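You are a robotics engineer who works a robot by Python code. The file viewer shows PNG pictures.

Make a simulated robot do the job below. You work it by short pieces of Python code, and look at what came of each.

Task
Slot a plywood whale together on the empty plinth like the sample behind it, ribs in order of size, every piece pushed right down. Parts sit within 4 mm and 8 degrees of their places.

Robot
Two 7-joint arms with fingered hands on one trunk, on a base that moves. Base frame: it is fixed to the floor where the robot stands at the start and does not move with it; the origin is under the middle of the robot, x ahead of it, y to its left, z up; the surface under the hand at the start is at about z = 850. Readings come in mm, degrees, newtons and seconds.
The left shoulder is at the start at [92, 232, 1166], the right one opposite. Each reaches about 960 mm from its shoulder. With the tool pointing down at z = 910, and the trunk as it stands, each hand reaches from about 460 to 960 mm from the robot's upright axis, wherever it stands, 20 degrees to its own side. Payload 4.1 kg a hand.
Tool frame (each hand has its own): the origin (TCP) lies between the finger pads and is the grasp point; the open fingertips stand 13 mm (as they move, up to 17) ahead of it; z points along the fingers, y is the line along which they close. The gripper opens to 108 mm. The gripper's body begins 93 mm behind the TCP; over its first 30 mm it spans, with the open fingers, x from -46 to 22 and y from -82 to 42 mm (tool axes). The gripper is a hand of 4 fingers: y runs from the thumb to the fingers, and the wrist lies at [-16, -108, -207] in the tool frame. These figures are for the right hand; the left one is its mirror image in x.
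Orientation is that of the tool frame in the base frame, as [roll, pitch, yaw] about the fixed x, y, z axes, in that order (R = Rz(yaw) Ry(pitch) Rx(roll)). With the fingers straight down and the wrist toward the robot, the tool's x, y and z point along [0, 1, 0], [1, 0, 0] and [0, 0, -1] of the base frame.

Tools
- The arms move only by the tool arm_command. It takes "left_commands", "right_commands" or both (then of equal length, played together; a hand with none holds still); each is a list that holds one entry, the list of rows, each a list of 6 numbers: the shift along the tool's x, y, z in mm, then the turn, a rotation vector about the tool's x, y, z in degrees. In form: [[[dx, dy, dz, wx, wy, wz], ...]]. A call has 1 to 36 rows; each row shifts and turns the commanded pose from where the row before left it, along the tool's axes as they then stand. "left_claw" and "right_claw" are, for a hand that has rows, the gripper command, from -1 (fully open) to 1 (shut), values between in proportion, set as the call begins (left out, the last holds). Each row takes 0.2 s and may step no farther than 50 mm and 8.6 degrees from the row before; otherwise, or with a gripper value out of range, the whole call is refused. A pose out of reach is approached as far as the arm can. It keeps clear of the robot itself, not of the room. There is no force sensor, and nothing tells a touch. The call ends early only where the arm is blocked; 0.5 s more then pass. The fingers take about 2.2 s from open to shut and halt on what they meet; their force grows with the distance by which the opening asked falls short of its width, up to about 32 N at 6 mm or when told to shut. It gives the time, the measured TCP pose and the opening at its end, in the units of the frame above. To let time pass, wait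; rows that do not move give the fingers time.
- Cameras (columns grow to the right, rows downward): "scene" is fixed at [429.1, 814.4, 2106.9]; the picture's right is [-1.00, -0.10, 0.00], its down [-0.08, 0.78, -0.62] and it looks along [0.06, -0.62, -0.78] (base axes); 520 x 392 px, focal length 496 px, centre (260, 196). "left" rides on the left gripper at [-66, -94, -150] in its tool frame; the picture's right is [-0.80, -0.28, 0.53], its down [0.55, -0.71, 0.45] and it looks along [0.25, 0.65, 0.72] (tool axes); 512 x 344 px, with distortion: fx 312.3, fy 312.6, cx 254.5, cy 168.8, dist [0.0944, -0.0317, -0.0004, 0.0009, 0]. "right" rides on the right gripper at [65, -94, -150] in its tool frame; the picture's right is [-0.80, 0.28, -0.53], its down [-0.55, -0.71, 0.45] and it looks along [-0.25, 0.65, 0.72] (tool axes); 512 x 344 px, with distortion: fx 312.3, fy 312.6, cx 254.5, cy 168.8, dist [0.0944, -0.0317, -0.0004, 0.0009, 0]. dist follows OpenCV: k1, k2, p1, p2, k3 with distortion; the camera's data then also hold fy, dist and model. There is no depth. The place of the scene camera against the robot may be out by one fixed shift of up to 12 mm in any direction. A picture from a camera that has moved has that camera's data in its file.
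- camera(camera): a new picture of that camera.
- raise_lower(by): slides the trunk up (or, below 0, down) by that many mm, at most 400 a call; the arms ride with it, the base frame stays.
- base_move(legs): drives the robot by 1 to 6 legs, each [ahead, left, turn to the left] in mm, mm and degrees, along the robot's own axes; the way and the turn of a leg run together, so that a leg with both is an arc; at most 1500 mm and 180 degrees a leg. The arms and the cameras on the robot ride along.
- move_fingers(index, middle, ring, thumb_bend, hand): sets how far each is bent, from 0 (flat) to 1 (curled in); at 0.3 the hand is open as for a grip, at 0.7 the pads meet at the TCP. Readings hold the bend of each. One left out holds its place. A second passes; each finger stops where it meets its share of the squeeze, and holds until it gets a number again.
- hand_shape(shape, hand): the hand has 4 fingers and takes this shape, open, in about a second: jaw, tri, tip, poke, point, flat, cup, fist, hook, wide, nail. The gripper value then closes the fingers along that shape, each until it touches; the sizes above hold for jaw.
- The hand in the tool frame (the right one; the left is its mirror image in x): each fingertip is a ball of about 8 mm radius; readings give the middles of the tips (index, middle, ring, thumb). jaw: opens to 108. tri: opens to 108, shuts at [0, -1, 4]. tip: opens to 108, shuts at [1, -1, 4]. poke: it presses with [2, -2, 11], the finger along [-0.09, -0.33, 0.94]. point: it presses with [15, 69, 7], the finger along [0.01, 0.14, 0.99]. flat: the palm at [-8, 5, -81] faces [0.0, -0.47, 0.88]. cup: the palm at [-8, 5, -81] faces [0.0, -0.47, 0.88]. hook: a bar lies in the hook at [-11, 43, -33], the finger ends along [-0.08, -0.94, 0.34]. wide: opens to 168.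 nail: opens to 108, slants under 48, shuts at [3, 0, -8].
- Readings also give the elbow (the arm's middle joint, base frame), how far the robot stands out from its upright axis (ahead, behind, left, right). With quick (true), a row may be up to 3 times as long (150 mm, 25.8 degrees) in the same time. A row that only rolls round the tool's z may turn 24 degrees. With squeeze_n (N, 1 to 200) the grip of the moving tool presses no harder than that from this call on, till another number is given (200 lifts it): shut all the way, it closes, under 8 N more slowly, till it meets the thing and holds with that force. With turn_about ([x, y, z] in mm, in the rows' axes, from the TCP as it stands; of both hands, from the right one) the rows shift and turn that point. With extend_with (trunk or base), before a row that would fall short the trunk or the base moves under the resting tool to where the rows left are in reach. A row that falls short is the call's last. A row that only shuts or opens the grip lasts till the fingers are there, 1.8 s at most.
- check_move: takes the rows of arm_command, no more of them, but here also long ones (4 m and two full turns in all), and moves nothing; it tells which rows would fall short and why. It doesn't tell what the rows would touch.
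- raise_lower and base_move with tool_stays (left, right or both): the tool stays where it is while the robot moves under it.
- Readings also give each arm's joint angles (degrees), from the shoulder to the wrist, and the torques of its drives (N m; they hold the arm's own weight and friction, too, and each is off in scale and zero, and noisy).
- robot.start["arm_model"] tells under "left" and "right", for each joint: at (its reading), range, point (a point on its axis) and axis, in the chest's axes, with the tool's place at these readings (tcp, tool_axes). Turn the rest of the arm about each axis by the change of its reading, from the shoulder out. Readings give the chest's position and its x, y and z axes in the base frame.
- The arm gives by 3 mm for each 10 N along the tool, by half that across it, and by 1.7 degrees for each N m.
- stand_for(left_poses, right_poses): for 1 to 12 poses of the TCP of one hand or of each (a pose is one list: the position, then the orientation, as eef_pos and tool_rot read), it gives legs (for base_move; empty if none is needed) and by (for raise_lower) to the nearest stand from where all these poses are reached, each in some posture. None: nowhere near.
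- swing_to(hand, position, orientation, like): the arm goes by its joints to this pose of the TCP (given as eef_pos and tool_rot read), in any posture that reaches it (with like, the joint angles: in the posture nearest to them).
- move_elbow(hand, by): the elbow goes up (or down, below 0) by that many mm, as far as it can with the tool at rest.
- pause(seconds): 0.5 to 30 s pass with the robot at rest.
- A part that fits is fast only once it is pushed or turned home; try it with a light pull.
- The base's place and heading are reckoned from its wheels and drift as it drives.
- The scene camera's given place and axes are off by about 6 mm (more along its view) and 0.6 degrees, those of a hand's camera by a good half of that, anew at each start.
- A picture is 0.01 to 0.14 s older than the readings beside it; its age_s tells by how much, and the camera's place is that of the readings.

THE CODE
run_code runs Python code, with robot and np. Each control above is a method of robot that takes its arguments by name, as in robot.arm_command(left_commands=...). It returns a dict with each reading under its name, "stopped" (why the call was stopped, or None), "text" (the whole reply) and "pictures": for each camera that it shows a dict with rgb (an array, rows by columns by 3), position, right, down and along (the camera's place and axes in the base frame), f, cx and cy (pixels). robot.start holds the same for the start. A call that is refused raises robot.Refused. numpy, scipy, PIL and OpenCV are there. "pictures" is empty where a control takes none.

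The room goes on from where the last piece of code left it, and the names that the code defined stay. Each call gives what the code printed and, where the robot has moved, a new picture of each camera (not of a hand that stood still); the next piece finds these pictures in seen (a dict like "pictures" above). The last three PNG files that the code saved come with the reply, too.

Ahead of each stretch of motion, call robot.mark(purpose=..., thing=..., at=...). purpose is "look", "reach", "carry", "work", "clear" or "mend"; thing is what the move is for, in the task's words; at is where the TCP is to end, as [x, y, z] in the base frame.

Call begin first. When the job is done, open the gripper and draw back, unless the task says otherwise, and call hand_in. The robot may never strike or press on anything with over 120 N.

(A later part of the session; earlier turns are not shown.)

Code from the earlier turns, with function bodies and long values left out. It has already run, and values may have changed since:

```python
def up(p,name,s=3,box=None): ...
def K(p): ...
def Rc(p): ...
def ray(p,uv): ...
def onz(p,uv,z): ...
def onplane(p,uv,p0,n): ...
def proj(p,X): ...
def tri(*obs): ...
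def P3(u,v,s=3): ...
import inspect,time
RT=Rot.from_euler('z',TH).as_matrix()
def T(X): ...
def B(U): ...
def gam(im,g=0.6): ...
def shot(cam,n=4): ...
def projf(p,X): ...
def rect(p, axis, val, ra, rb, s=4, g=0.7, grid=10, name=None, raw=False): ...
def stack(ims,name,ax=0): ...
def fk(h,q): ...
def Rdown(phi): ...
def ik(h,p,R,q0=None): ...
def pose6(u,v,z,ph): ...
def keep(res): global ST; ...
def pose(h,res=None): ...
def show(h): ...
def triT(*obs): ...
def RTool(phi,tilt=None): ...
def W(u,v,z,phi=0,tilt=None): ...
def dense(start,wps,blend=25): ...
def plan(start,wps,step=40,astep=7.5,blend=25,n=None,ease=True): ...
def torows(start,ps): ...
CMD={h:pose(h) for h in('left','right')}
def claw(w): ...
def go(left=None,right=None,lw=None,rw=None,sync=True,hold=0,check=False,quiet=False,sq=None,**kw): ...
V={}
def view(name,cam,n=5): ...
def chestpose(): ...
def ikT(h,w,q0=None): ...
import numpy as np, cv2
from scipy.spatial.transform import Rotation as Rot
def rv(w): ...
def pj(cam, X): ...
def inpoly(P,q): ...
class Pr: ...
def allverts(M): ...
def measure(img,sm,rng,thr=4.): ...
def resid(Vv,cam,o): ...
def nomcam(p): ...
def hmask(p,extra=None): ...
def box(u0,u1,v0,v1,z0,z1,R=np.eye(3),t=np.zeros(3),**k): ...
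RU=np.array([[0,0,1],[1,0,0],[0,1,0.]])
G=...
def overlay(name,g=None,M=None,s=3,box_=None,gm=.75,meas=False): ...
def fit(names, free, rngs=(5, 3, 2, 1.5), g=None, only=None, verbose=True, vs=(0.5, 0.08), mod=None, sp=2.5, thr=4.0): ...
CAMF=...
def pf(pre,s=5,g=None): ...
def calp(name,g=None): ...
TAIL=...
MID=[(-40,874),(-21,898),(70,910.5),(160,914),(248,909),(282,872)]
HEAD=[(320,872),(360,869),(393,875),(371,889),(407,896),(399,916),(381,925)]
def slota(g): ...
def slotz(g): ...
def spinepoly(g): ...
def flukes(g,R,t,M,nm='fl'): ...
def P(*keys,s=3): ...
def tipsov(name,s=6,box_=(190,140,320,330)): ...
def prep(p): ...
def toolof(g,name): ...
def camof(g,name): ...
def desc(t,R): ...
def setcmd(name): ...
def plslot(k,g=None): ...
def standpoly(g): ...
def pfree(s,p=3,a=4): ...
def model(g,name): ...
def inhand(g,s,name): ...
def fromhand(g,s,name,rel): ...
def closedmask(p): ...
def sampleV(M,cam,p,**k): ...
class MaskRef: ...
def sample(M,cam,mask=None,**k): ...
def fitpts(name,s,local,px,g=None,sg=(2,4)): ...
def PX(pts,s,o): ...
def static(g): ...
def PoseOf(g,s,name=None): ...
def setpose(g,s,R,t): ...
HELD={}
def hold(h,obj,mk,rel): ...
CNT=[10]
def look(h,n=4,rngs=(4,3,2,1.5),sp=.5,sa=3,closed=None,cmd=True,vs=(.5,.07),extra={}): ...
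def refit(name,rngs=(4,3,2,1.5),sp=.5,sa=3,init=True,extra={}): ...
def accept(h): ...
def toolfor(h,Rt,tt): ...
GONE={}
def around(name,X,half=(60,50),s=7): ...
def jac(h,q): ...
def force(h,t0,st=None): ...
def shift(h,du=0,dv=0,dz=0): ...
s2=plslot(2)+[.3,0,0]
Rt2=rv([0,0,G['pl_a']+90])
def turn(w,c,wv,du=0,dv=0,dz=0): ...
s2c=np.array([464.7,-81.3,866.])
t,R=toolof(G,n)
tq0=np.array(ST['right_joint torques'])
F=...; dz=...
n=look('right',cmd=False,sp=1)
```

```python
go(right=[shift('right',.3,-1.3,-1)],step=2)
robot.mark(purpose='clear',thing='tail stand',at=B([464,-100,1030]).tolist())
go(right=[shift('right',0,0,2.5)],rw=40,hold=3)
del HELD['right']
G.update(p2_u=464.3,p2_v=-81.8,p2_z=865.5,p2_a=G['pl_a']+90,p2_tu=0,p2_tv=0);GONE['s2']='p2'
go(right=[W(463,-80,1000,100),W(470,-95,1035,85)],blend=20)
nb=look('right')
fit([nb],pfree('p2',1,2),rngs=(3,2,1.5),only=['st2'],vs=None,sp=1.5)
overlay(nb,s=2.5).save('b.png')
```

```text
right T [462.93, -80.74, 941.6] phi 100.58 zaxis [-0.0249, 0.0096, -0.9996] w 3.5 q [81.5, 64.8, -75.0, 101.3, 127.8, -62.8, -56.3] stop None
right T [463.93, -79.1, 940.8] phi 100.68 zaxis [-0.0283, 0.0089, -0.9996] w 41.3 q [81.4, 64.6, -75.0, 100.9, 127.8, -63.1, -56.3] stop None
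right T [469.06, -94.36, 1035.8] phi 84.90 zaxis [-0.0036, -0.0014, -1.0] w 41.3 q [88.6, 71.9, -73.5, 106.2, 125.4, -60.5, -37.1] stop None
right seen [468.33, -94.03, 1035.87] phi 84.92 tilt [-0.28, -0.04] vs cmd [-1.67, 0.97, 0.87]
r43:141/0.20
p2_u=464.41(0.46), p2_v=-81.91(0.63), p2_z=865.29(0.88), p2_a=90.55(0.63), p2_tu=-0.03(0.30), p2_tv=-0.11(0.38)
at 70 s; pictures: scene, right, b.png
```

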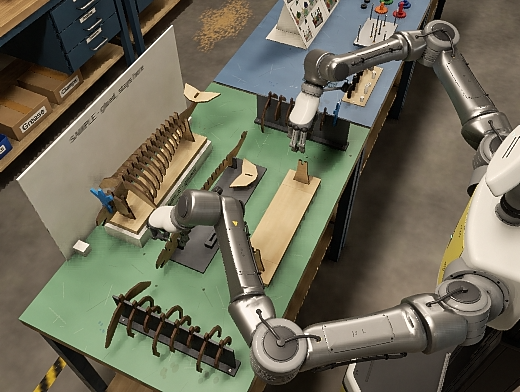

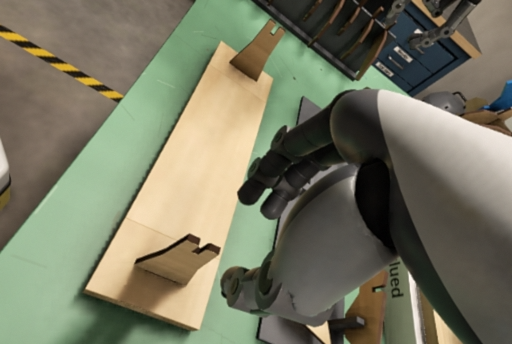

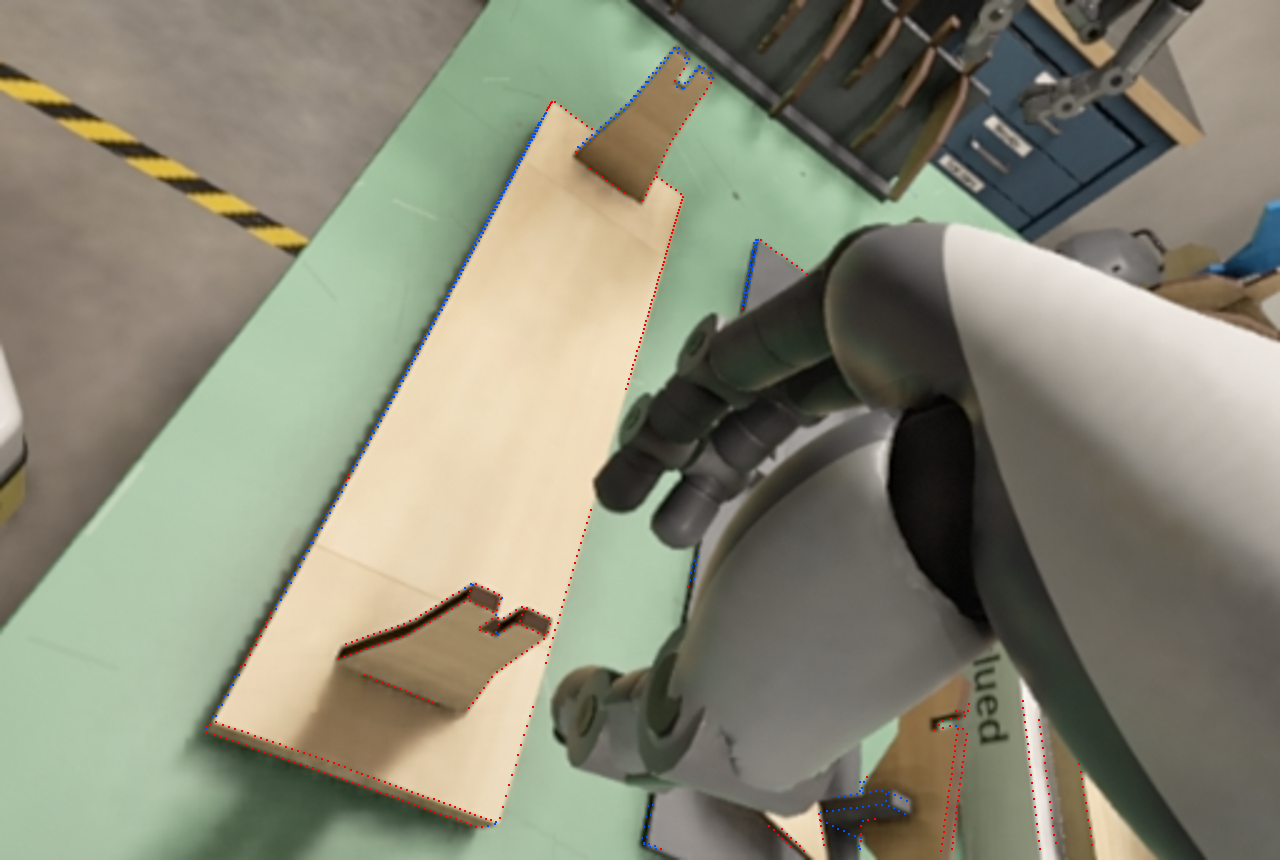

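```python
_measure=measure
GAM=[1.0]
def measure(img,sm,rng,thr=4.):
    k=sm['U'];o={a:b[k] for a,b in sm.items()}
    if not k.any(): o['m']=o['uv'];o['w']=np.zeros(0);return o
    xs=np.arange(-rng-1,rng+1.01,.25);pr=0
    for dt in(-.8,0,.8):
        q=o['uv'][:,None]+o['n'][:,None]*xs[None,:,None]+o['t'][:,None]*dt
        pr=pr+cv2.remap(img,q[...,0].astype(np.float32),q[...,1].astype(np.float32),cv2.INTER_CUBIC,borderMode=cv2.BORDER_REPLICATE)/3
    g=np.linalg.norm(pr[:,5:]-pr[:,:-5],axis=2)/1.25;x=(xs[5:]+xs[:-5])/2
    lm=np.zeros_like(g,bool);lm[:,1:-1]=(g[:,1:-1]>=g[:,:-2])&(g[:,1:-1]>g[:,2:])
    rr=np.minimum(rng,np.maximum(o['room']*.5,1.) if rng<3 else rng)*np.ones(len(g))
    sc=np.where(lm&(np.abs(x)[None]<=rr[:,None]),np.sqrt(g)*np.exp(-.5*(x[None]/rng)**2),0)
    b=np.clip(sc.argmax(1),1,len(x)-2);i=np.arange(len(b));g0,g1,g2=g[i,b-1],g[i,b],g[i,b+1]
    d=x[b]+.25*np.clip(.5*(g0-g2)/(g0-2*g1+g2-1e-9),-1,1)
    ok=(sc.max(1)>0)&(g1>thr)
    L=pr.mean(2);la=L[i,np.clip(b+2-5,0,L.shape[1]-1)];lb=L[i,np.clip(b+3+5,0,L.shape[1]-1)]
    o['pol']=(lb-la)/(lb+la+10)
    o['m']=o['uv']+o['n']*d[:,None];o['w']=np.clip(g1/15,0,1)
    return {a:b[ok] for a,b in o.items()}
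BI={'b':0.}
def resid(Vv,cam,o):
    X=Vv[o['I']]+(Vv[o['J']]-Vv[o['I']])*o['S'][:,None]
    return ((pj(cam,X)-o['m'])*o['n']).sum(1)-(cam[2] if len(cam)>2 else 0)*o['pol']
_camof=camof
def camof(g,name):
    o,R=_camof(g,name);return o,R,g.get('c%sb'%name[0],0)
def calp(name,g=None):
    o,R=camof(g or G,name)[:2];p=dict(V[name]);p['position']=B(o);Rb_=R@RT.T;p['right'],p['down'],p['along']=Rb_;return p
G['clb']=0;G['crb']=0
for n in V:
    if V[n].get('ov',{}).get('s1')=='p1' and int(n[1:])>=43: V[n]['ov']['s2']='p2'
names=['l1','l2','l3','l6','l14','l21','l23','r1','r2','r22','r24','r25','r26','r36','r43']
g3=dict(G);g3['p1_z']=g3['p2_z']=867.5;g3['pl_z']=867.4;g3['s1_z']=g3['s2_z']=870.8
def tie(g,name):
    g['p1_z']=g['p2_z']=g['pl_z']+.01;g['s1_z']=g['s2_z']=g['ho_z']+.01;return model(g,name)
fr={**CAMF,'clb':(0,2),'crb':(0,2),**P('pl_','mt_u','mt_v','mt_a','mt_w','mt_l','ho_','ri_u','ri_v','ri_z','ri_l','ri_s','sp_z','fl_u','fl_v','fl_z'),**P('s2_u','s2_v','s2_a','s1_u','s1_v','sn_u','sn_a','sn_v','sn_z','p1_u','p1_v','p1_a','p2_u','p2_v','p2_a',s=1.5),'zt':(850,2),**pfree('h6'),**pfree('Hr25'),**pfree('Hr26'),**pfree('Hl14'),**pfree('Hr36'),**P('st_',s=1),'th':1,'sh_w':.5}
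for k in('p1','p2','s1','s2'): g3[k+'_tu']=g3[k+'_tv']=0
t0=time.time();fit(names,fr,rngs=(2,1.5,1.2),vs=(.45,.06),g=g3,mod=tie);print(time.time()-t0)
for n in('l14','r25','r36'): print(n,PoseOf(g3,'H'+n)[1],PoseOf(G,'H'+n)[1])
```

```text
l1:1075/0.10 l2:1151/0.09 l3:1300/0.11 l6:548/0.11 l14:562/0.14 l21:605/0.16 l23:860/0.14 r1:766/0.09 r2:1178/0.08 r22:1009/0.09 r24:1130/0.12 r25:1214/0.14 r26:565/0.13 r36:724/0.10 r43:501/0.16
cl0=1.74(0.49), cl1=2.99(0.45), cl2=3.18(0.56), cr0=-1.57(0.48), cr1=-1.10(0.44), cr2=-1.18(0.55), cl3=0.34(0.04), cl4=0.22(0.04), cl5=0.62(0.03), cr3=0.06(0.04), cr4=0.21(0.04), cr5=-0.50(0.03), clb=0.09(0.05), crb=0.25(0.04), pl_u=461.97(0.19), pl_v=92.96(0.19), pl_a=0.66(0.03), pl_w=55.01(0.07), pl_l=210.07(0.12), pl_z=868.65(0.73), pl_su=-0.18(0.24), pl_s1=174.92(0.26), pl_s2=-175.45(0.19), pl_sw=3.68(0.13), pl_sl=15.69(0.23), mt_u=655.74(0.24), mt_v=120.48(0.24), mt_a=0.39(0.04), mt_w=62.35(0.10), mt_l=219.44(0.15), ri_u=865.60(0.51), ri_v=121.34(0.32), ri_l=219.58(0.28), ri_z=897.55(0.81), sp_z=917.33(0.80), ho_w=11.59(0.05), ho_l=29.84(0.07), ho_z=871.38(0.72), ho_u=-35.54(0.15), ho_1=109.25(0.16), ho_2=19.08(0.19), sp_zz=872.00(3.00), fl_u=625.82(0.24), fl_v=-27.33(0.22), fl_z=878.15(0.73), ri_sw=54.69(0.12), ri_sl=212.43(0.29), s1_u=619.43(0.25), s1_v=229.38(0.23), s2_u=620.19(0.22), s2_v=139.39(0.20), s2_a=0.42(0.26), sn_u=700.44(0.20), sn_v=121.45(0.20), sn_z=874.07(0.71), sn_a=0.18(0.03), p1_u=459.49(0.25), p1_v=268.13(0.30), p1_a=-88.97(0.50), p2_u=463.96(0.31), p2_v=-82.70(0.31), p2_a=91.03(0.51), zt=850.08(0.72), h6_u=460.66(0.47), h6_v=272.36(0.55), h6_z=896.33(1.34), h6_a=-87.98(0.46), h6_tu=-1.28(0.19), h6_tv=2.92(0.30), Hr25_u=619.41(0.80), Hr25_v=139.74(0.54), Hr25_z=969.00(1.33), Hr25_a=-2.13(0.44), Hr25_tu=2.04(0.27), Hr25_tv=1.27(0.22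), Hr26_u=466.69(0.53), Hr26_v=-81.42(0.80), Hr26_z=970.45(1.28), Hr26_a=79.74(0.50), Hr26_tu=-1.01(0.18), Hr26_tv=-4.87(0.30), Hl14_u=461.11(0.53), Hl14_v=268.82(0.89), Hl14_z=960.95(1.31), Hl14_a=-88.87(0.47), Hl14_tu=0.28(0.20), Hl14_tv=0.43(0.31), Hr36_u=462.49(0.47), Hr36_v=-82.47(0.87), Hr36_z=964.27(1.32), Hr36_a=87.89(0.47), Hr36_tu=-1.54(0.18), Hr36_tv=2.04(0.26), st_wb=28.14(0.11), st_wm=16.90(0.10), st_hm=53.56(0.63), st_wt=13.97(0.08), st_h=99.17(0.26), st_s=3.17(0.08), st_c=0.83(0.18), st_d=16.28(0.25), st_ten=15.08(0.17), st_tl=16.29(0.38), st_tc=1.21(0.77), th=5.83(0.05), sh_w=3.19(0.04)
{'l1': [0.17, 0.06, 0.39, 0.01, -0.04, -0.02], 'l2': [-0.31, -0.26, 0.28, -0.01, -0.01, -0.04], 'l3': [0.31, -0.04, -0.44, -0.0, 0.01, 0.0], 'l6': [-0.29, -0.12, -0.15, -0.0, 0.0, 0.01], 'l14': [-0.24, 0.6, -0.26, 0.02, 0.0, -0.01], 'l21': [0.61, -0.44, 0.03, -0.02, -0.01, 0.07], 'l23': [-0.13, 0.2, -0.04, 0.0, 0.03, -0.02], 'r1': [-0.07, 0.02, 0.36, -0.01, -0.02, 0.04], 'r2': [0.07, -0.42, -0.27, -0.03, 0.03, -0.02], 'r22': [-0.66, 0.25, 0.65, 0.05, 0.03, -0.0], 'r24': [0.19, 0.55, -0.65, 0.01, 0.03, -0.02], 'r25': [0.47, -0.37, -0.29, -0.01, -0.05, -0.02], 'r26': [0.23, -0.31, 0.04, -0.01, -0.03, -0.03], 'r36': [0.41, 0.21, -0.21, -0.01, -0.02, 0.03], 'r43': [-0.67, 0.2, 0.39, 0.05, 0.02, 0.02]}
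27.982656478881836
l14 [459.7 268.8 888.2] [460.2 268.2 887.3]
r25 [617.1 141.  895.4] [617.5 140.6 894.1]
r36 [465.9 -80.6 889.8] [466.4 -79.7 887.8]
at 70 s; pictures: none, as the robot has not moved
```

```python
G.update(g3);tie(G,'r43')
G['sh_fk']=175.4
setcmd('r43');setcmd('l23')
robot.mark(purpose='reach',thing='spine',at=B([702,319.5,916.5]).tolist())
go(left=[W(702,319.5,1010,.2),W(702,319.5,965,.2)],right=[W(600,-85,1050,35),W(703,-78.5,1010,.2),W(703,-78.5,955,.2)],blend=35)
na=look('left');nb=look('right')
stack([overlay(na,s=3,box_=(170,100,512,344)),overlay(nb,s=3,box_=(0,100,342,344))],'a.png')
```

```text
right seen [468.45, -94.22, 1035.86] phi 84.91 tilt [-0.28, -0.05] vs cmd [0.12, -0.19, -0.01]
left seen [641.15, 368.46, 1043.65] phi -0.07 tilt [0.1, 0.46] vs cmd [-0.02, -0.02, 0.2]
left T [703.67, 318.9, 965.7] phi 0.10 zaxis [0.0, -0.0087, -1.0] w 39.1 q [77.6, 47.4, -68.8, 78.5, 59.7, -64.9, 53.1] stop None
right T [703.47, -79.07, 951.4] phi 0.20 zaxis [0.0035, 0.0018, -1.0] w 41.3 q [94.3, 45.9, -100.2, 78.8, 70.9, -48.0, 65.7] stop None
left seen [703.32, 319.15, 965.98] phi 0.13 tilt [-0.06, -0.4] vs cmd [1.32, -0.35, 0.98]
right seen [704.9, -78.27, 951.39] phi 0.15 tilt [0.28, 0.1] vs cmd [1.9, 0.23, -3.61]
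at 74 s; pictures: scene, right, left, a.png
```

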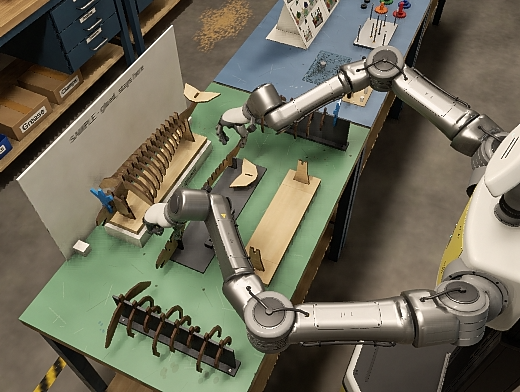

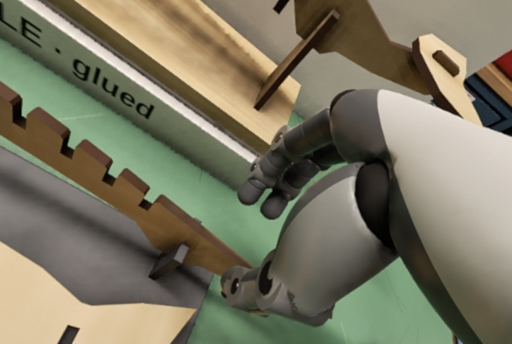

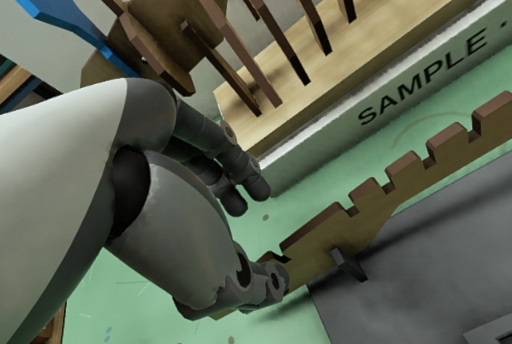

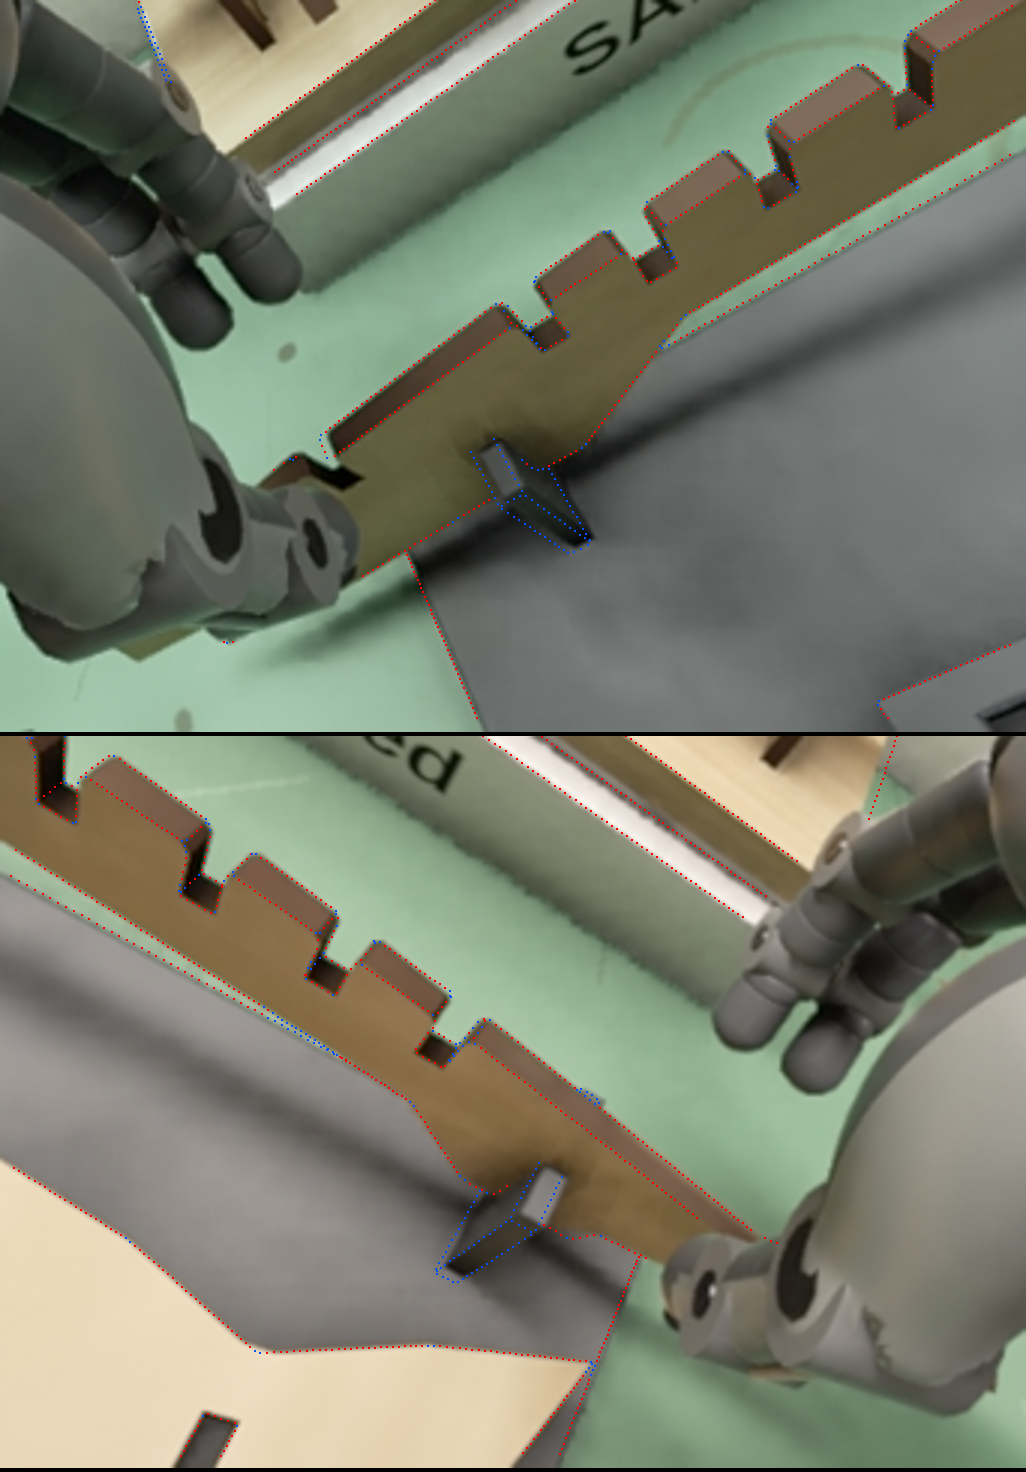

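```python
NA0,NB0=na,nb
go(left=[W(701.8,319.5,916.5,.2)],right=[W(703,-78.5,911,.2)],step=20)
res=go(left=[],right=[],lw=0,rw=0,sq=14);print(res['left_fingertips'],res['right_fingertips'],res['time'])
robot.mark(purpose='carry',thing='spine',at=B([461,291,1000]).tolist())
na=look('left',closed=True,cmd=False);nb=look('right',closed=True,cmd=False)
print(desc(*toolof(G,na)),desc(*toolof(G,nb)))
RELS={h:inhand(G,'sn',n) for h,n in(('left',na),('right',nb))}
NA1,NB1=na,nb
go(left=[shift('left',0,0,45)],right=[shift('right',0,0,45)],step=15)
print(ST['left_fingertips'],ST['right_fingertips'])
for h in('left','right'): hold(h,'sn','sn',RELS[h])
def model(g,name):
    M=static(g)
    for k in'12':
        R,t=PoseOf(g,'s'+k,name)
        if R is not None: M['st'+k]=Pr(standpoly(g),g['th'],R@RU,t)
    R,t=PoseOf(g,'sn',name)
    if R is not None: M['sn']=Pr(spinepoly(g),g['th'],R@RU,t)
    R,t=PoseOf(g,'sn')
    for s in(1,-1): M['fk%d'%s]=box(-g['fk_w'],g['fk_w'],s*g['sh_fk']-3,s*g['sh_fk']+3,-20,g['fk_z']-872,R,t,use=False)
    R,t=PoseOf(g,'fl',name)
    if R is not None: flukes(g,R,t,M)
    return M
na=look('left',sp=1,sa=2);nb=look('right',sp=1,sa=2)
stack([overlay(na,s=3,box_=(170,100,512,344)),overlay(nb,s=3,box_=(0,100,342,344))],'a.png')
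```

```text
left T [700.28, 318.84, 916.2] phi 0.10 zaxis [0.0035, 0.0035, -1.0] w 39.1 q [73.5, 46.1, -69.9, 78.4, 55.1, -62.0, 55.1] stop None
right T [701.77, -79.37, 912.0] phi 0.10 zaxis [-0.007, -0.0018, -1.0] w 41.3 q [91.5, 44.6, -101.7, 78.3, 67.9, -45.9, 68.3] stop None
left T [699.68, 319.04, 916.5] phi -0.00 zaxis [0.0035, 0.0035, -1.0] w 1.2 q [73.5, 46.2, -69.9, 78.5, 55.1, -62.0, 55.1] stop None
right T [702.04, -78.95, 912.1] phi 0.10 zaxis [-0.007, -0.0018, -1.0] w 4.8 q [91.5, 44.5, -101.7, 78.1, 67.9, -45.9, 68.2] stop None
[[-9.2, 7.2, 4.3], [10.7, 6.7, 3.8], [27.2, -7.7, -65.5], [-1.6, -9.5, 3.2]] [[8.8, 8.3, 4.6], [-8.8, 7.9, 4.3], [-27.1, -7.2, -61.7], [0.8, -9.6, 3.0]] 77.5
([700.46, 319.73, 915.71], 'phi 0.09', 'tilt', [0.21, 0.33]) ([702.84, -78.08, 912.11], 'phi 0.17', 'tilt', [-0.37, -0.22])
left T [699.37, 319.89, 959.2] phi -0.00 zaxis [0.0052, 0.0035, -1.0] w 1.1 q [76.3, 47.4, -68.3, 79.5, 57.8, -65.3, 53.7] stop None
right T [702.52, -79.09, 956.6] phi 0.20 zaxis [-0.0052, -0.0018, -1.0] w 3.9 q [94.9, 46.0, -100.7, 79.0, 72.0, -48.3, 65.3] stop None
[[-9.2, 7.2, 4.3], [9.3, 7.8, 3.3], [27.1, -4.2, -71.4], [-0.8, -9.4, 2.8]] [[8.8, 8.3, 4.6], [-10.6, 7.8, 4.5], [-26.8, -4.3, -69.6], [0.7, -9.0, 3.3]]
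left seen [699.4, 320.04, 959.12] phi 0.08 tilt [0.24, 0.29] vs cmd [-2.4, 0.54, -2.38]
l48 obj [699.02, 121.4, 917.86] a,tu,tv [np.float64(0.07), np.float64(0.74), np.float64(-0.1)] sd [0.11, 0.06, 0.14, 0.06, 0.09, 0.09] grip pt [-0.29, -1.4, 3.46]
right seen [702.22, -78.74, 955.79] phi 0.26 tilt [-0.33, -0.07] vs cmd [-0.78, -0.24, -0.21]
r49 obj [699.5, 120.88, 917.13] a,tu,tv [np.float64(0.31), np.float64(0.98), np.float64(-0.04)] sd [0.1, 0.06, 0.18, 0.07, 0.12, 0.12] grip pt [0.1, -1.22, 4.01]
at 79 s; pictures: scene, right, left, a.png
```

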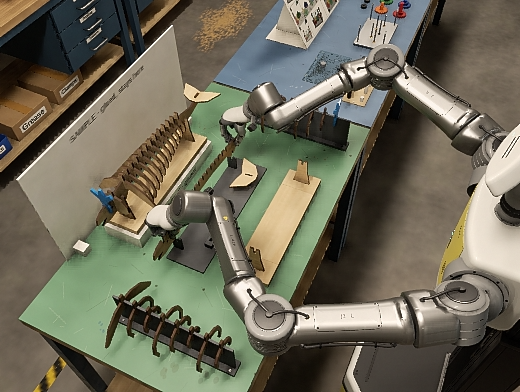

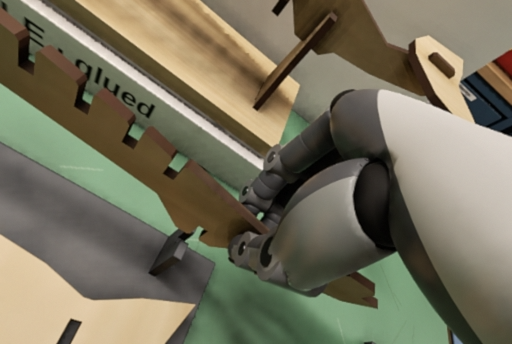

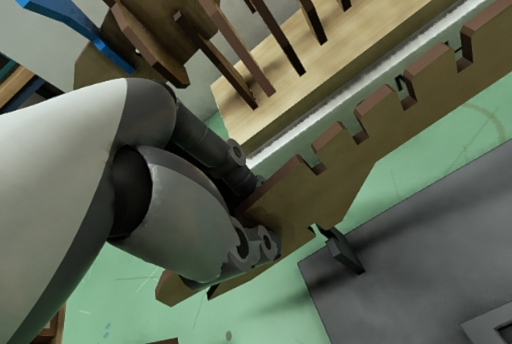

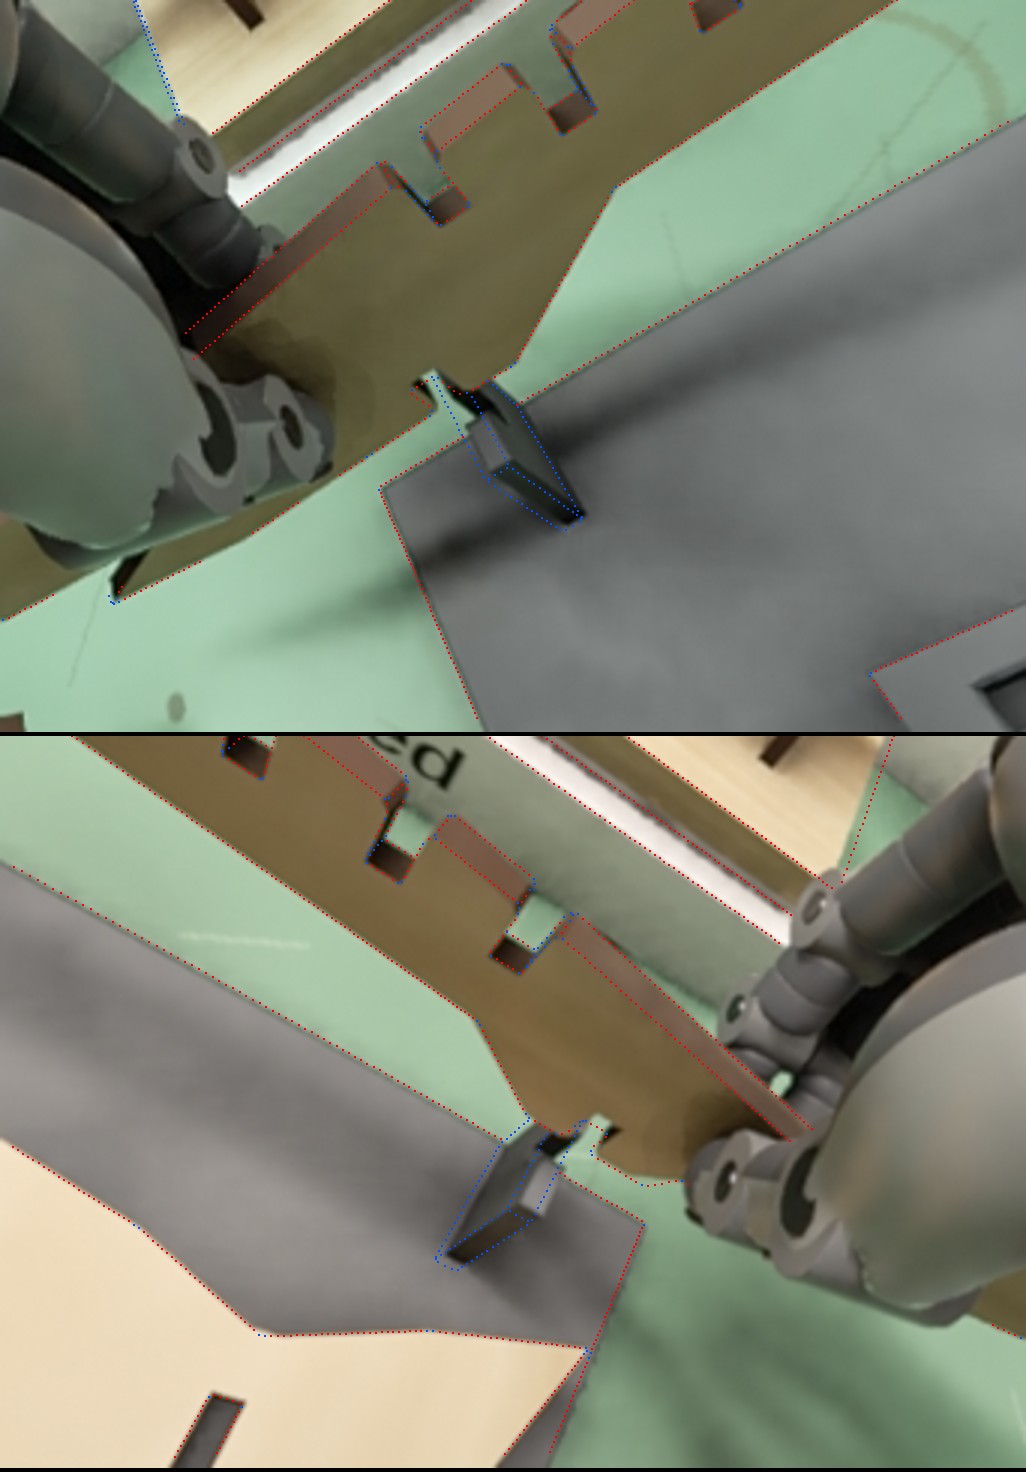

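```python
for h in('left','right'): accept(h)
def spine_target(dz):
    a=np.array([G['p1_u'],G['p1_v']]);b=np.array([G['p2_u'],G['p2_v']]);d=a-b
    return rv([0,0,np.degrees(np.arctan2(-d[0],d[1]))]),np.r_[(a+b)/2,G['pl_z']+G['st_h']+dz]
Rs,ts=spine_target(8);print(ts)
# one spine pose for both hands
Ro,to=PoseOf(G,'H'+na);Ro2,to2=PoseOf(G,'H'+nb);Rm=Rot.from_matrix([Ro,Ro2]).mean().as_matrix();tm=(to+to2)/2
for h,n in(('left',na),('right',nb)):
    t,R=toolof(G,n);hold(h,'sn','sn',(R.T@Rm,R.T@(tm-t)))
wp=lambda h:[toolfor(h,Rm,tm+[-15,0,45]),toolfor(h,Rs,ts+[60,0,22]),toolfor(h,Rs,ts+[0,0,15]),toolfor(h,Rs,ts)]
go(left=wp('left'),right=wp('right'),step=28,blend=25)
print(ST['left_fingertips'],ST['right_fingertips'])
def look2(extra={},rngs=(3,2,1.5,1.2),cmd=True):
    ns=[]
    for h in('left','right'):
        CNT[0]+=1;name=h[0]+str(CNT[0]);p=prep(view(name,h,4));p['ov']=dict(GONE);closedmask(p);p['held']='sn';ns.append(name)
    s='H'+ns[0];Ps=[]
    for n in ns:
        V[n]['ov']['sn']=s;fromhand(G,s,n,HELD[V[n]['cam']]['rel']);Ps.append(PoseOf(G,s))
    setpose(G,s,Rot.from_matrix([p[0] for p in Ps]).mean().as_matrix(),(Ps[0][1]+Ps[1][1])/2)
    fit(ns,{},rngs=(3,2,1.5),verbose=False,only=['pl','mt','ho','st','fl','ri'])
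    fit(ns,{**pfree(s,2,2),**extra},rngs=rngs,sp=2)
    for n in ns:
        if cmd: setcmd(n)
        HELD[V[n]['cam']]['new']=inhand(G,s,n)
    R,t=PoseOf(G,s);print('notch1',np.round(R@[0,G['sh_f1'],0]+t,2).tolist(),'notch2',np.round(R@[0,G['sh_f2'],0]+t,2).tolist())
    return ns
G.update(sh_f1=174.5,sh_f2=-176.3,sh_fd=16,sh_fd2=16)
def spinepoly(g):
    A=slota(g);Z=slotz(g);sl=np.gradient(Z,A);P=[];w,c,d=g['sh_w'],g['sh_c'],g['sh_d']
    for a,z,s in zip(A,Z,sl): P+=[(a+w+c,z+s*(w+c)),(a+w,z-2.5),(a+w,z-d),(a-w,z-d),(a-w,z-2.5),(a-w-c,z-s*(w+c))]
    pts=lambda nm,L:[(g['sq_%s%da'%(nm,i)],g['sq_%s%db'%(nm,i)]) for i in range(len(L))]
    nt=lambda a,z,f:[(a-w-c,z),(a-w,z+2.5),(a-w,f),(a+w,f),(a+w,z+2.5),(a+w+c,z)]
    return P+pts('T',TAIL)+nt(g['sh_f2'],g['sq_M0b'],g['sh_fd2'])+pts('M',MID)+nt(g['sh_f1'],g['sq_M5b'],g['sh_fd'])+pts('H',HEAD)
ns=look2()
stack([overlay(ns[0],s=3,box_=(170,100,512,344)),overlay(ns[1],s=3,box_=(0,100,342,344))],'a.png')
```

```text
[461.7  92.7 975.8]
left T [461.16, 291.93, 1021.1] phi 0.80 zaxis [0.0122, 0.0037, -0.9999] w 1.4 q [73.9, 67.9, -63.2, 133.6, 57.2, -85.6, 83.7] stop None
right T [465.41, -107.72, 1014.3] phi 0.50 zaxis [0.0087, -0.0017, -1.0] w 4.1 q [102.2, 75.0, -101.4, 133.2, 57.4, -62.5, 90.5] stop None
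[[-9.1, 7.1, 3.5], [9.3, 7.8, 3.3], [27.1, -4.2, -71.4], [-0.7, -10.0, 3.1]] [[10.9, 7.2, 4.2], [-9.7, 6.8, 3.6], [-26.8, -3.6, -71.3], [0.7, -9.7, 2.9]]
l50:1379/0.16 r51:1353/0.18
Hl50_u=462.02(0.11), Hl50_v=92.83(0.10), Hl50_z=977.48(0.22), Hl50_a=0.29(0.04), Hl50_tu=1.21(0.09), Hl50_tv=0.16(0.06)
{'l50': [0.66, -0.42, -0.02, 0.02, -0.08, 0.01], 'r51': [-0.35, -0.51, 0.43, -0.01, -0.12, -0.01]}
left seen [461.35, 291.33, 1020.39] phi 0.84 tilt [0.86, 0.21] vs cmd [1.99, -0.22, 2.71]
right seen [465.26, -107.27, 1014.72] phi 0.58 tilt [0.69, -0.05] vs cmd [-0.73, -0.09, 0.81]
notch1 [461.14, 267.32, 977.98] notch2 [462.91, -83.47, 976.98]
at 82 s; pictures: scene, right, left, a.png
```

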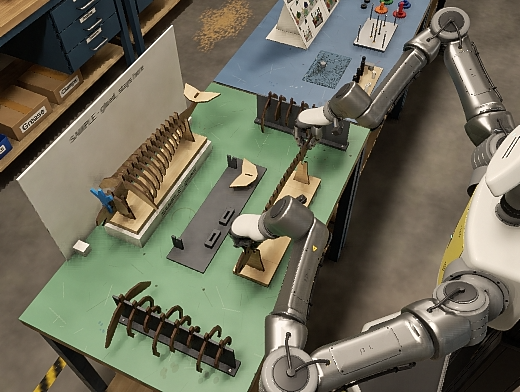

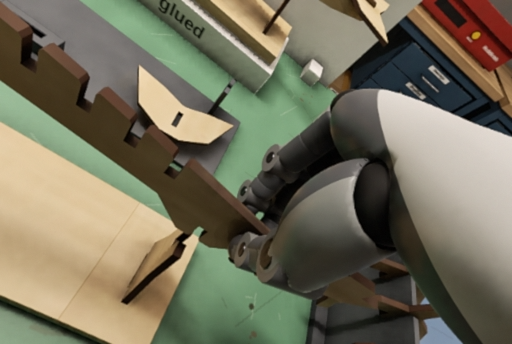

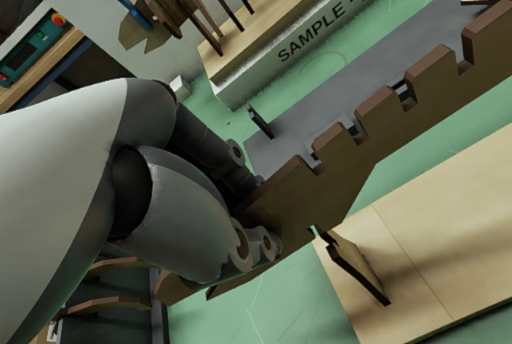

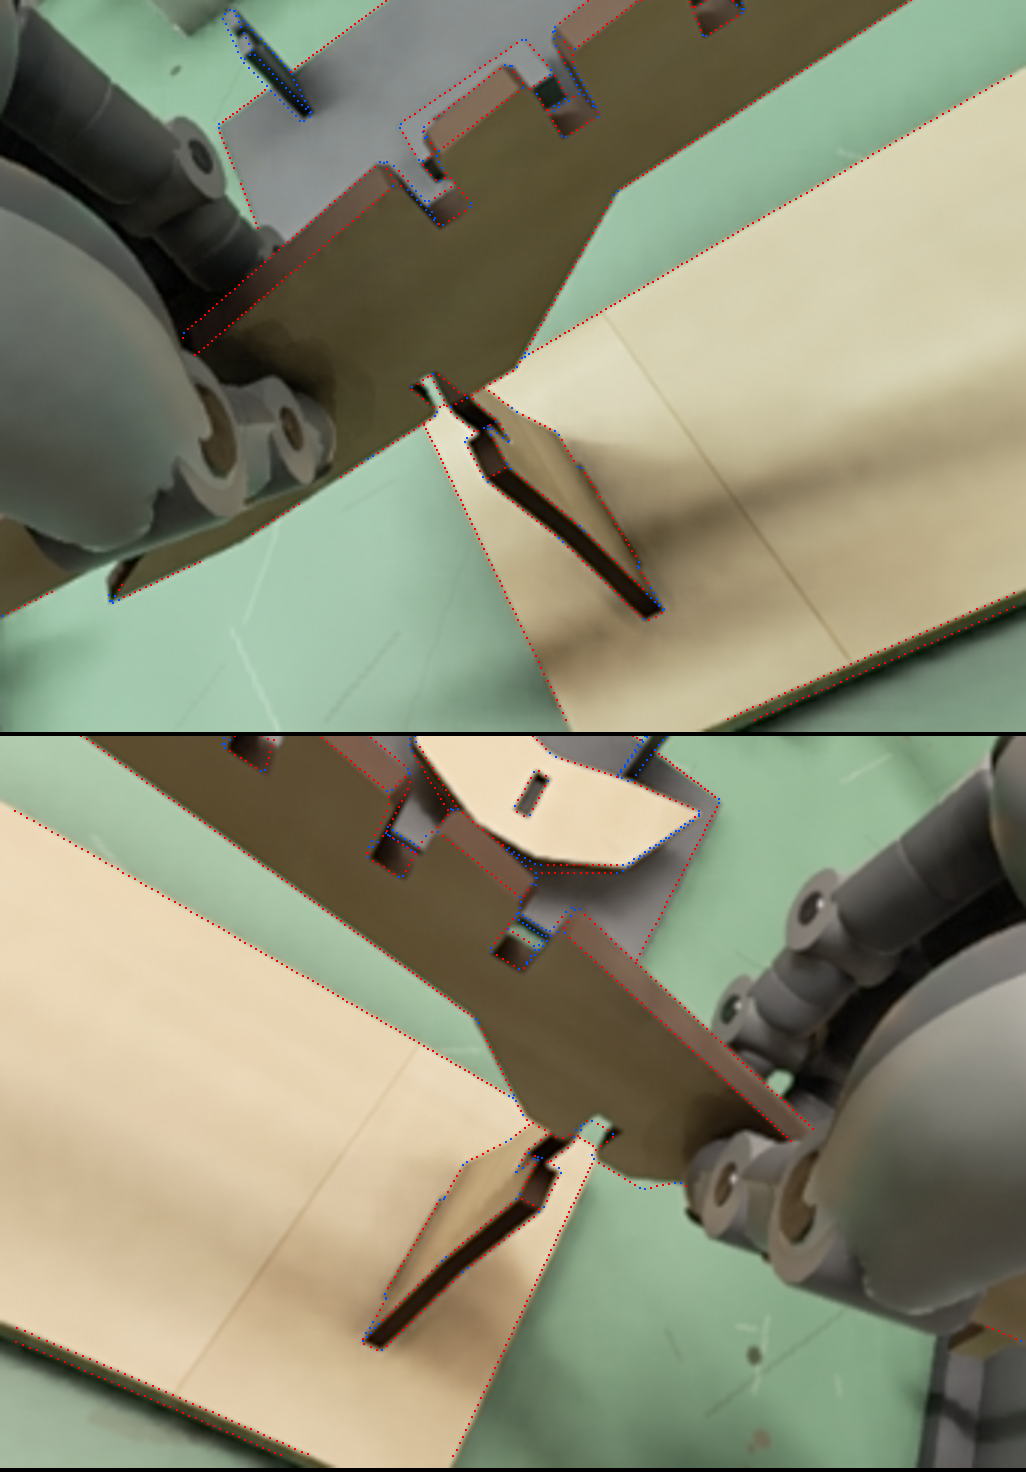

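```python
V['r49']['ov']['sn']='Hl48'
G.update(sh_fd2=19,sh_a1=202.3,sh_a0=230.5,sh_f2=-176.6,sq_M0b=3.5,sq_T11b=3.5,sq_T11a=-192)
names=['l2','l3','l23','r2','r22','r24','r43','l21',NA0,NB0,'l48','r49']+ns
fr={**P('sh_a','sh_z','sq_','sh_f1','sh_f2','sh_fd',s=1.2),'sh_w':.3,'sh_c':.3,'sh_d':.5,'sh_p':.1,**pfree('Hl48'),**pfree('Hl50'),'sn_u':1,'sn_a':1,'sn_tu':1,'p1_u':1,'p1_v':1,'p2_u':1,'p2_v':1,'p1_tv':1,'p2_tv':1,'p1_tu':.3,'p2_tu':.3,'st_h':1}
t0=time.time();sd=fit(names,fr,rngs=(2.5,1.5,1.2),vs=(.45,.06),verbose=False);print(time.time()-t0)
print({k:round(G[k],2) for k in fr if not k.startswith('sq_') or k in('sq_M0b','sq_M5b','sq_T3a','sq_T4a','sq_T3b','sq_T2b','sq_T5b')})
def notches(s):
    R,t=PoseOf(G,s);o=[]
    for k,f,b in(('p1','sh_f1','sq_M5b'),('p2','sh_f2','sq_M0b')):
        Rp,tp=PoseOf(G,k);top=Rp@[0,0,G['st_h']]+tp;nn=R@[0,G[f],G[b]]+t;o.append(nn-top);print(k,'top',np.round(top,2).tolist(),'notch-top',np.round(nn-top,2).tolist())
    return o
notches('Hl50')
R,t=PoseOf(G,'Hl50')
stack([around(ns[0],R@[0,175,5]+t,half=(35,30),s=11),around(ns[1],R@[0,-176,5]+t,half=(35,30),s=11)],'a.png',1)
```

```text
34.25066566467285
{'sh_a0': np.float64(230.15), 'sh_a1': np.float64(202.01), 'sh_a2': np.float64(147.79), 'sh_fd': np.float64(16.64), 'sh_z0': np.float64(58.18), 'sh_z1': np.float64(63.03), 'sh_z2': np.float64(72.38), 'sh_z3': np.float64(74.61), 'sh_z4': np.float64(76.67), 'sh_z5': np.float64(78.06), 'sh_z6': np.float64(78.79), 'sh_z7': np.float64(78.94), 'sh_z8': np.float64(78.28), 'sh_z9': np.float64(77.18), 'sh_z10': np.float64(75.29), 'sh_z11': np.float64(72.97), 'sh_z12': np.float64(69.9), 'sh_z13': np.float64(66.12), 'sh_z14': np.float64(62.51), 'sq_T2b': np.float64(50.26), 'sq_T3a': np.float64(-254.21), 'sq_T3b': np.float64(60.79), 'sq_T4a': np.float64(-276.33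), 'sq_T5b': np.float64(50.33), 'sq_M0b': np.float64(2.36), 'sq_M5b': np.float64(0.75), 'sh_f1': np.float64(173.98), 'sh_f2': np.float64(-176.6), 'sh_fd2': np.float64(18.54), 'sh_w': np.float64(3.18), 'sh_c': np.float64(1.16), 'sh_d': np.float64(16.1), 'sh_p': np.float64(24.04), 'Hl48_u': np.float64(697.88), 'Hl48_v': np.float64(319.57), 'Hl48_z': np.float64(955.58), 'Hl48_a': np.float64(0.27), 'Hl48_tu': np.float64(0.53), 'Hl48_tv': np.float64(-0.04), 'Hl50_u': np.float64(462.27), 'Hl50_v': np.float64(92.96), 'Hl50_z': np.float64(977.57), 'Hl50_a': np.float64(0.43), 'Hl50_tu': np.float64(1.0), 'Hl50_tv': np.float64(0.32), 'sn_u': np.float64(700.59), 'sn_a': np.float64(0.28), 'sn_tu': np.float64(-0.21), 'p1_u': np.float64(459.53), 'p1_v': np.float64(268.03), 'p2_u': np.float64(464.19), 'p2_v': np.float64(-82.33), 'p1_tv': np.float64(-0.02), 'p2_tv': np.float64(0.04), 'p1_tu': np.float64(0.01), 'p2_tu': np.float64(-0.07), 'st_h': np.float64(99.01)}
p1 top [459.55, 268.06, 967.67] notch-top [1.45, -1.14, 11.65]
p2 top [464.06, -82.39, 967.67] notch-top [-0.44, -1.26, 11.26]
at 82 s; pictures: a.png
```

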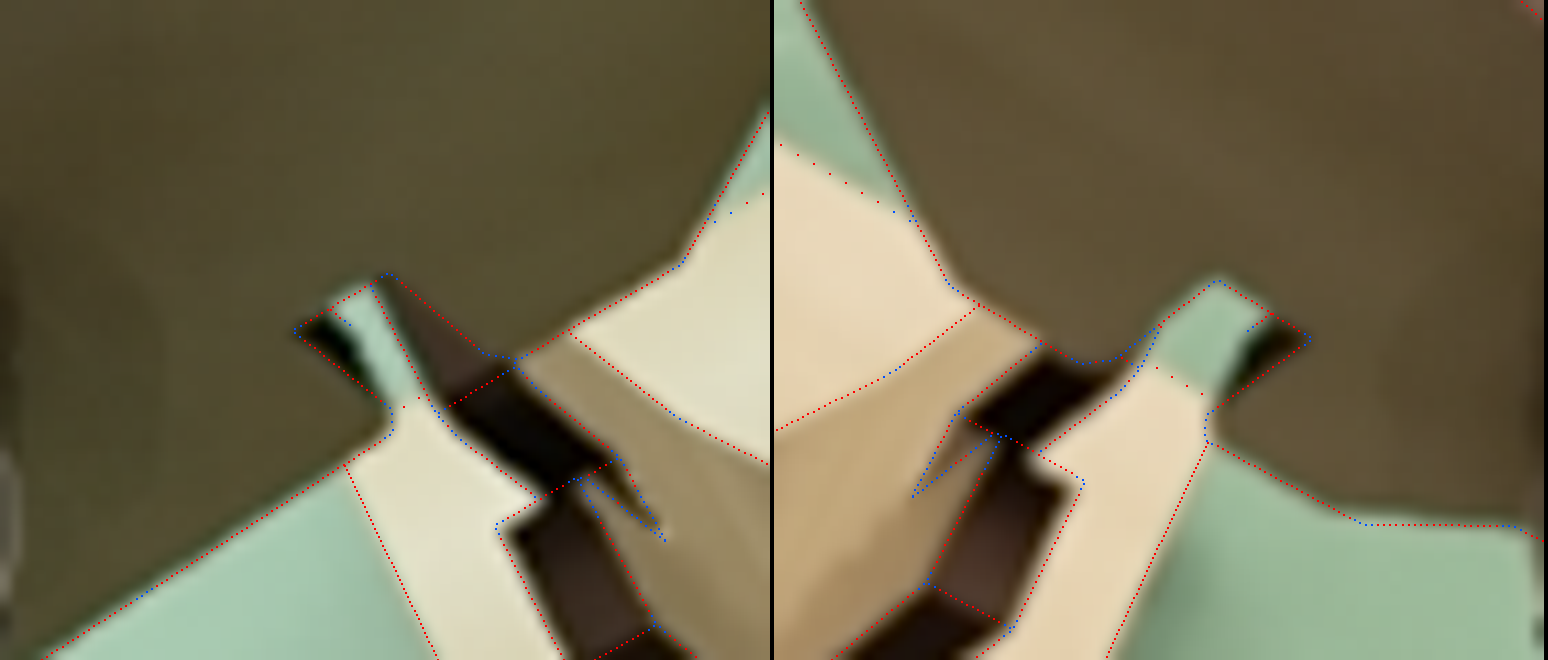

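```python
for n in ns: setcmd(n);HELD[V[n]['cam']]['rel']=inhand(G,'Hl50',n)
go(left=[shift('left',-1.2,1.2,-9)],right=[shift('right',.6,1.2,-8.7)],step=4)
ns=look2();notches('H'+ns[0]);R,t=PoseOf(G,'H'+ns[0])
stack([around(ns[0],R@[0,175,5]+t,half=(35,30),s=9),around(ns[1],R@[0,-176,5]+t,half=(35,30),s=9)],'a.png',1)
```

```text
left seen [461.45, 291.22, 1020.57] phi 0.81 tilt [0.83, 0.22] vs cmd [0.1, -0.12, 0.18]
right seen [465.34, -106.93, 1014.85] phi 0.62 tilt [0.68, -0.08] vs cmd [0.07, 0.34, 0.13]
left T [460.05, 292.38, 1012.6] phi 0.80 zaxis [0.0121, 0.0054, -0.9999] w 1.3 q [72.9, 67.9, -63.6, 134.1, 56.0, -85.3, 84.0] stop None
right T [466.88, -105.91, 1006.2] phi 0.60 zaxis [0.0088, -0.0034, -1.0] w 4.0 q [101.1, 74.4, -101.6, 132.9, 56.2, -62.4, 91.1] stop None
l52:1413/0.14 r53:1457/0.13
Hl52_u=461.91(0.10), Hl52_v=94.27(0.09), Hl52_z=969.88(0.19), Hl52_a=0.96(0.03), Hl52_tu=0.68(0.08), Hl52_tv=0.33(0.05)
{'l52': [-0.57, 0.34, -0.35, -0.0, -0.0, 0.0], 'r53': [-0.35, -0.17, 0.52, -0.0, -0.15, 0.04]}
left seen [459.19, 292.41, 1012.88] phi 0.80 tilt [0.82, 0.32] vs cmd [-1.06, -0.01, 1.31]
right seen [466.78, -105.4, 1007.22] phi 0.66 tilt [0.67, -0.14] vs cmd [0.84, 0.33, 1.06]
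notch1 [459.01, 268.22, 970.91] notch2 [464.86, -82.3, 968.83]
p1 top [459.55, 268.06, 967.67] notch-top [-0.53, 0.16, 4.0]
p2 top [464.06, -82.39, 967.67] notch-top [0.83, 0.08, 3.52]
at 83 s; pictures: scene, right, left, a.png
```

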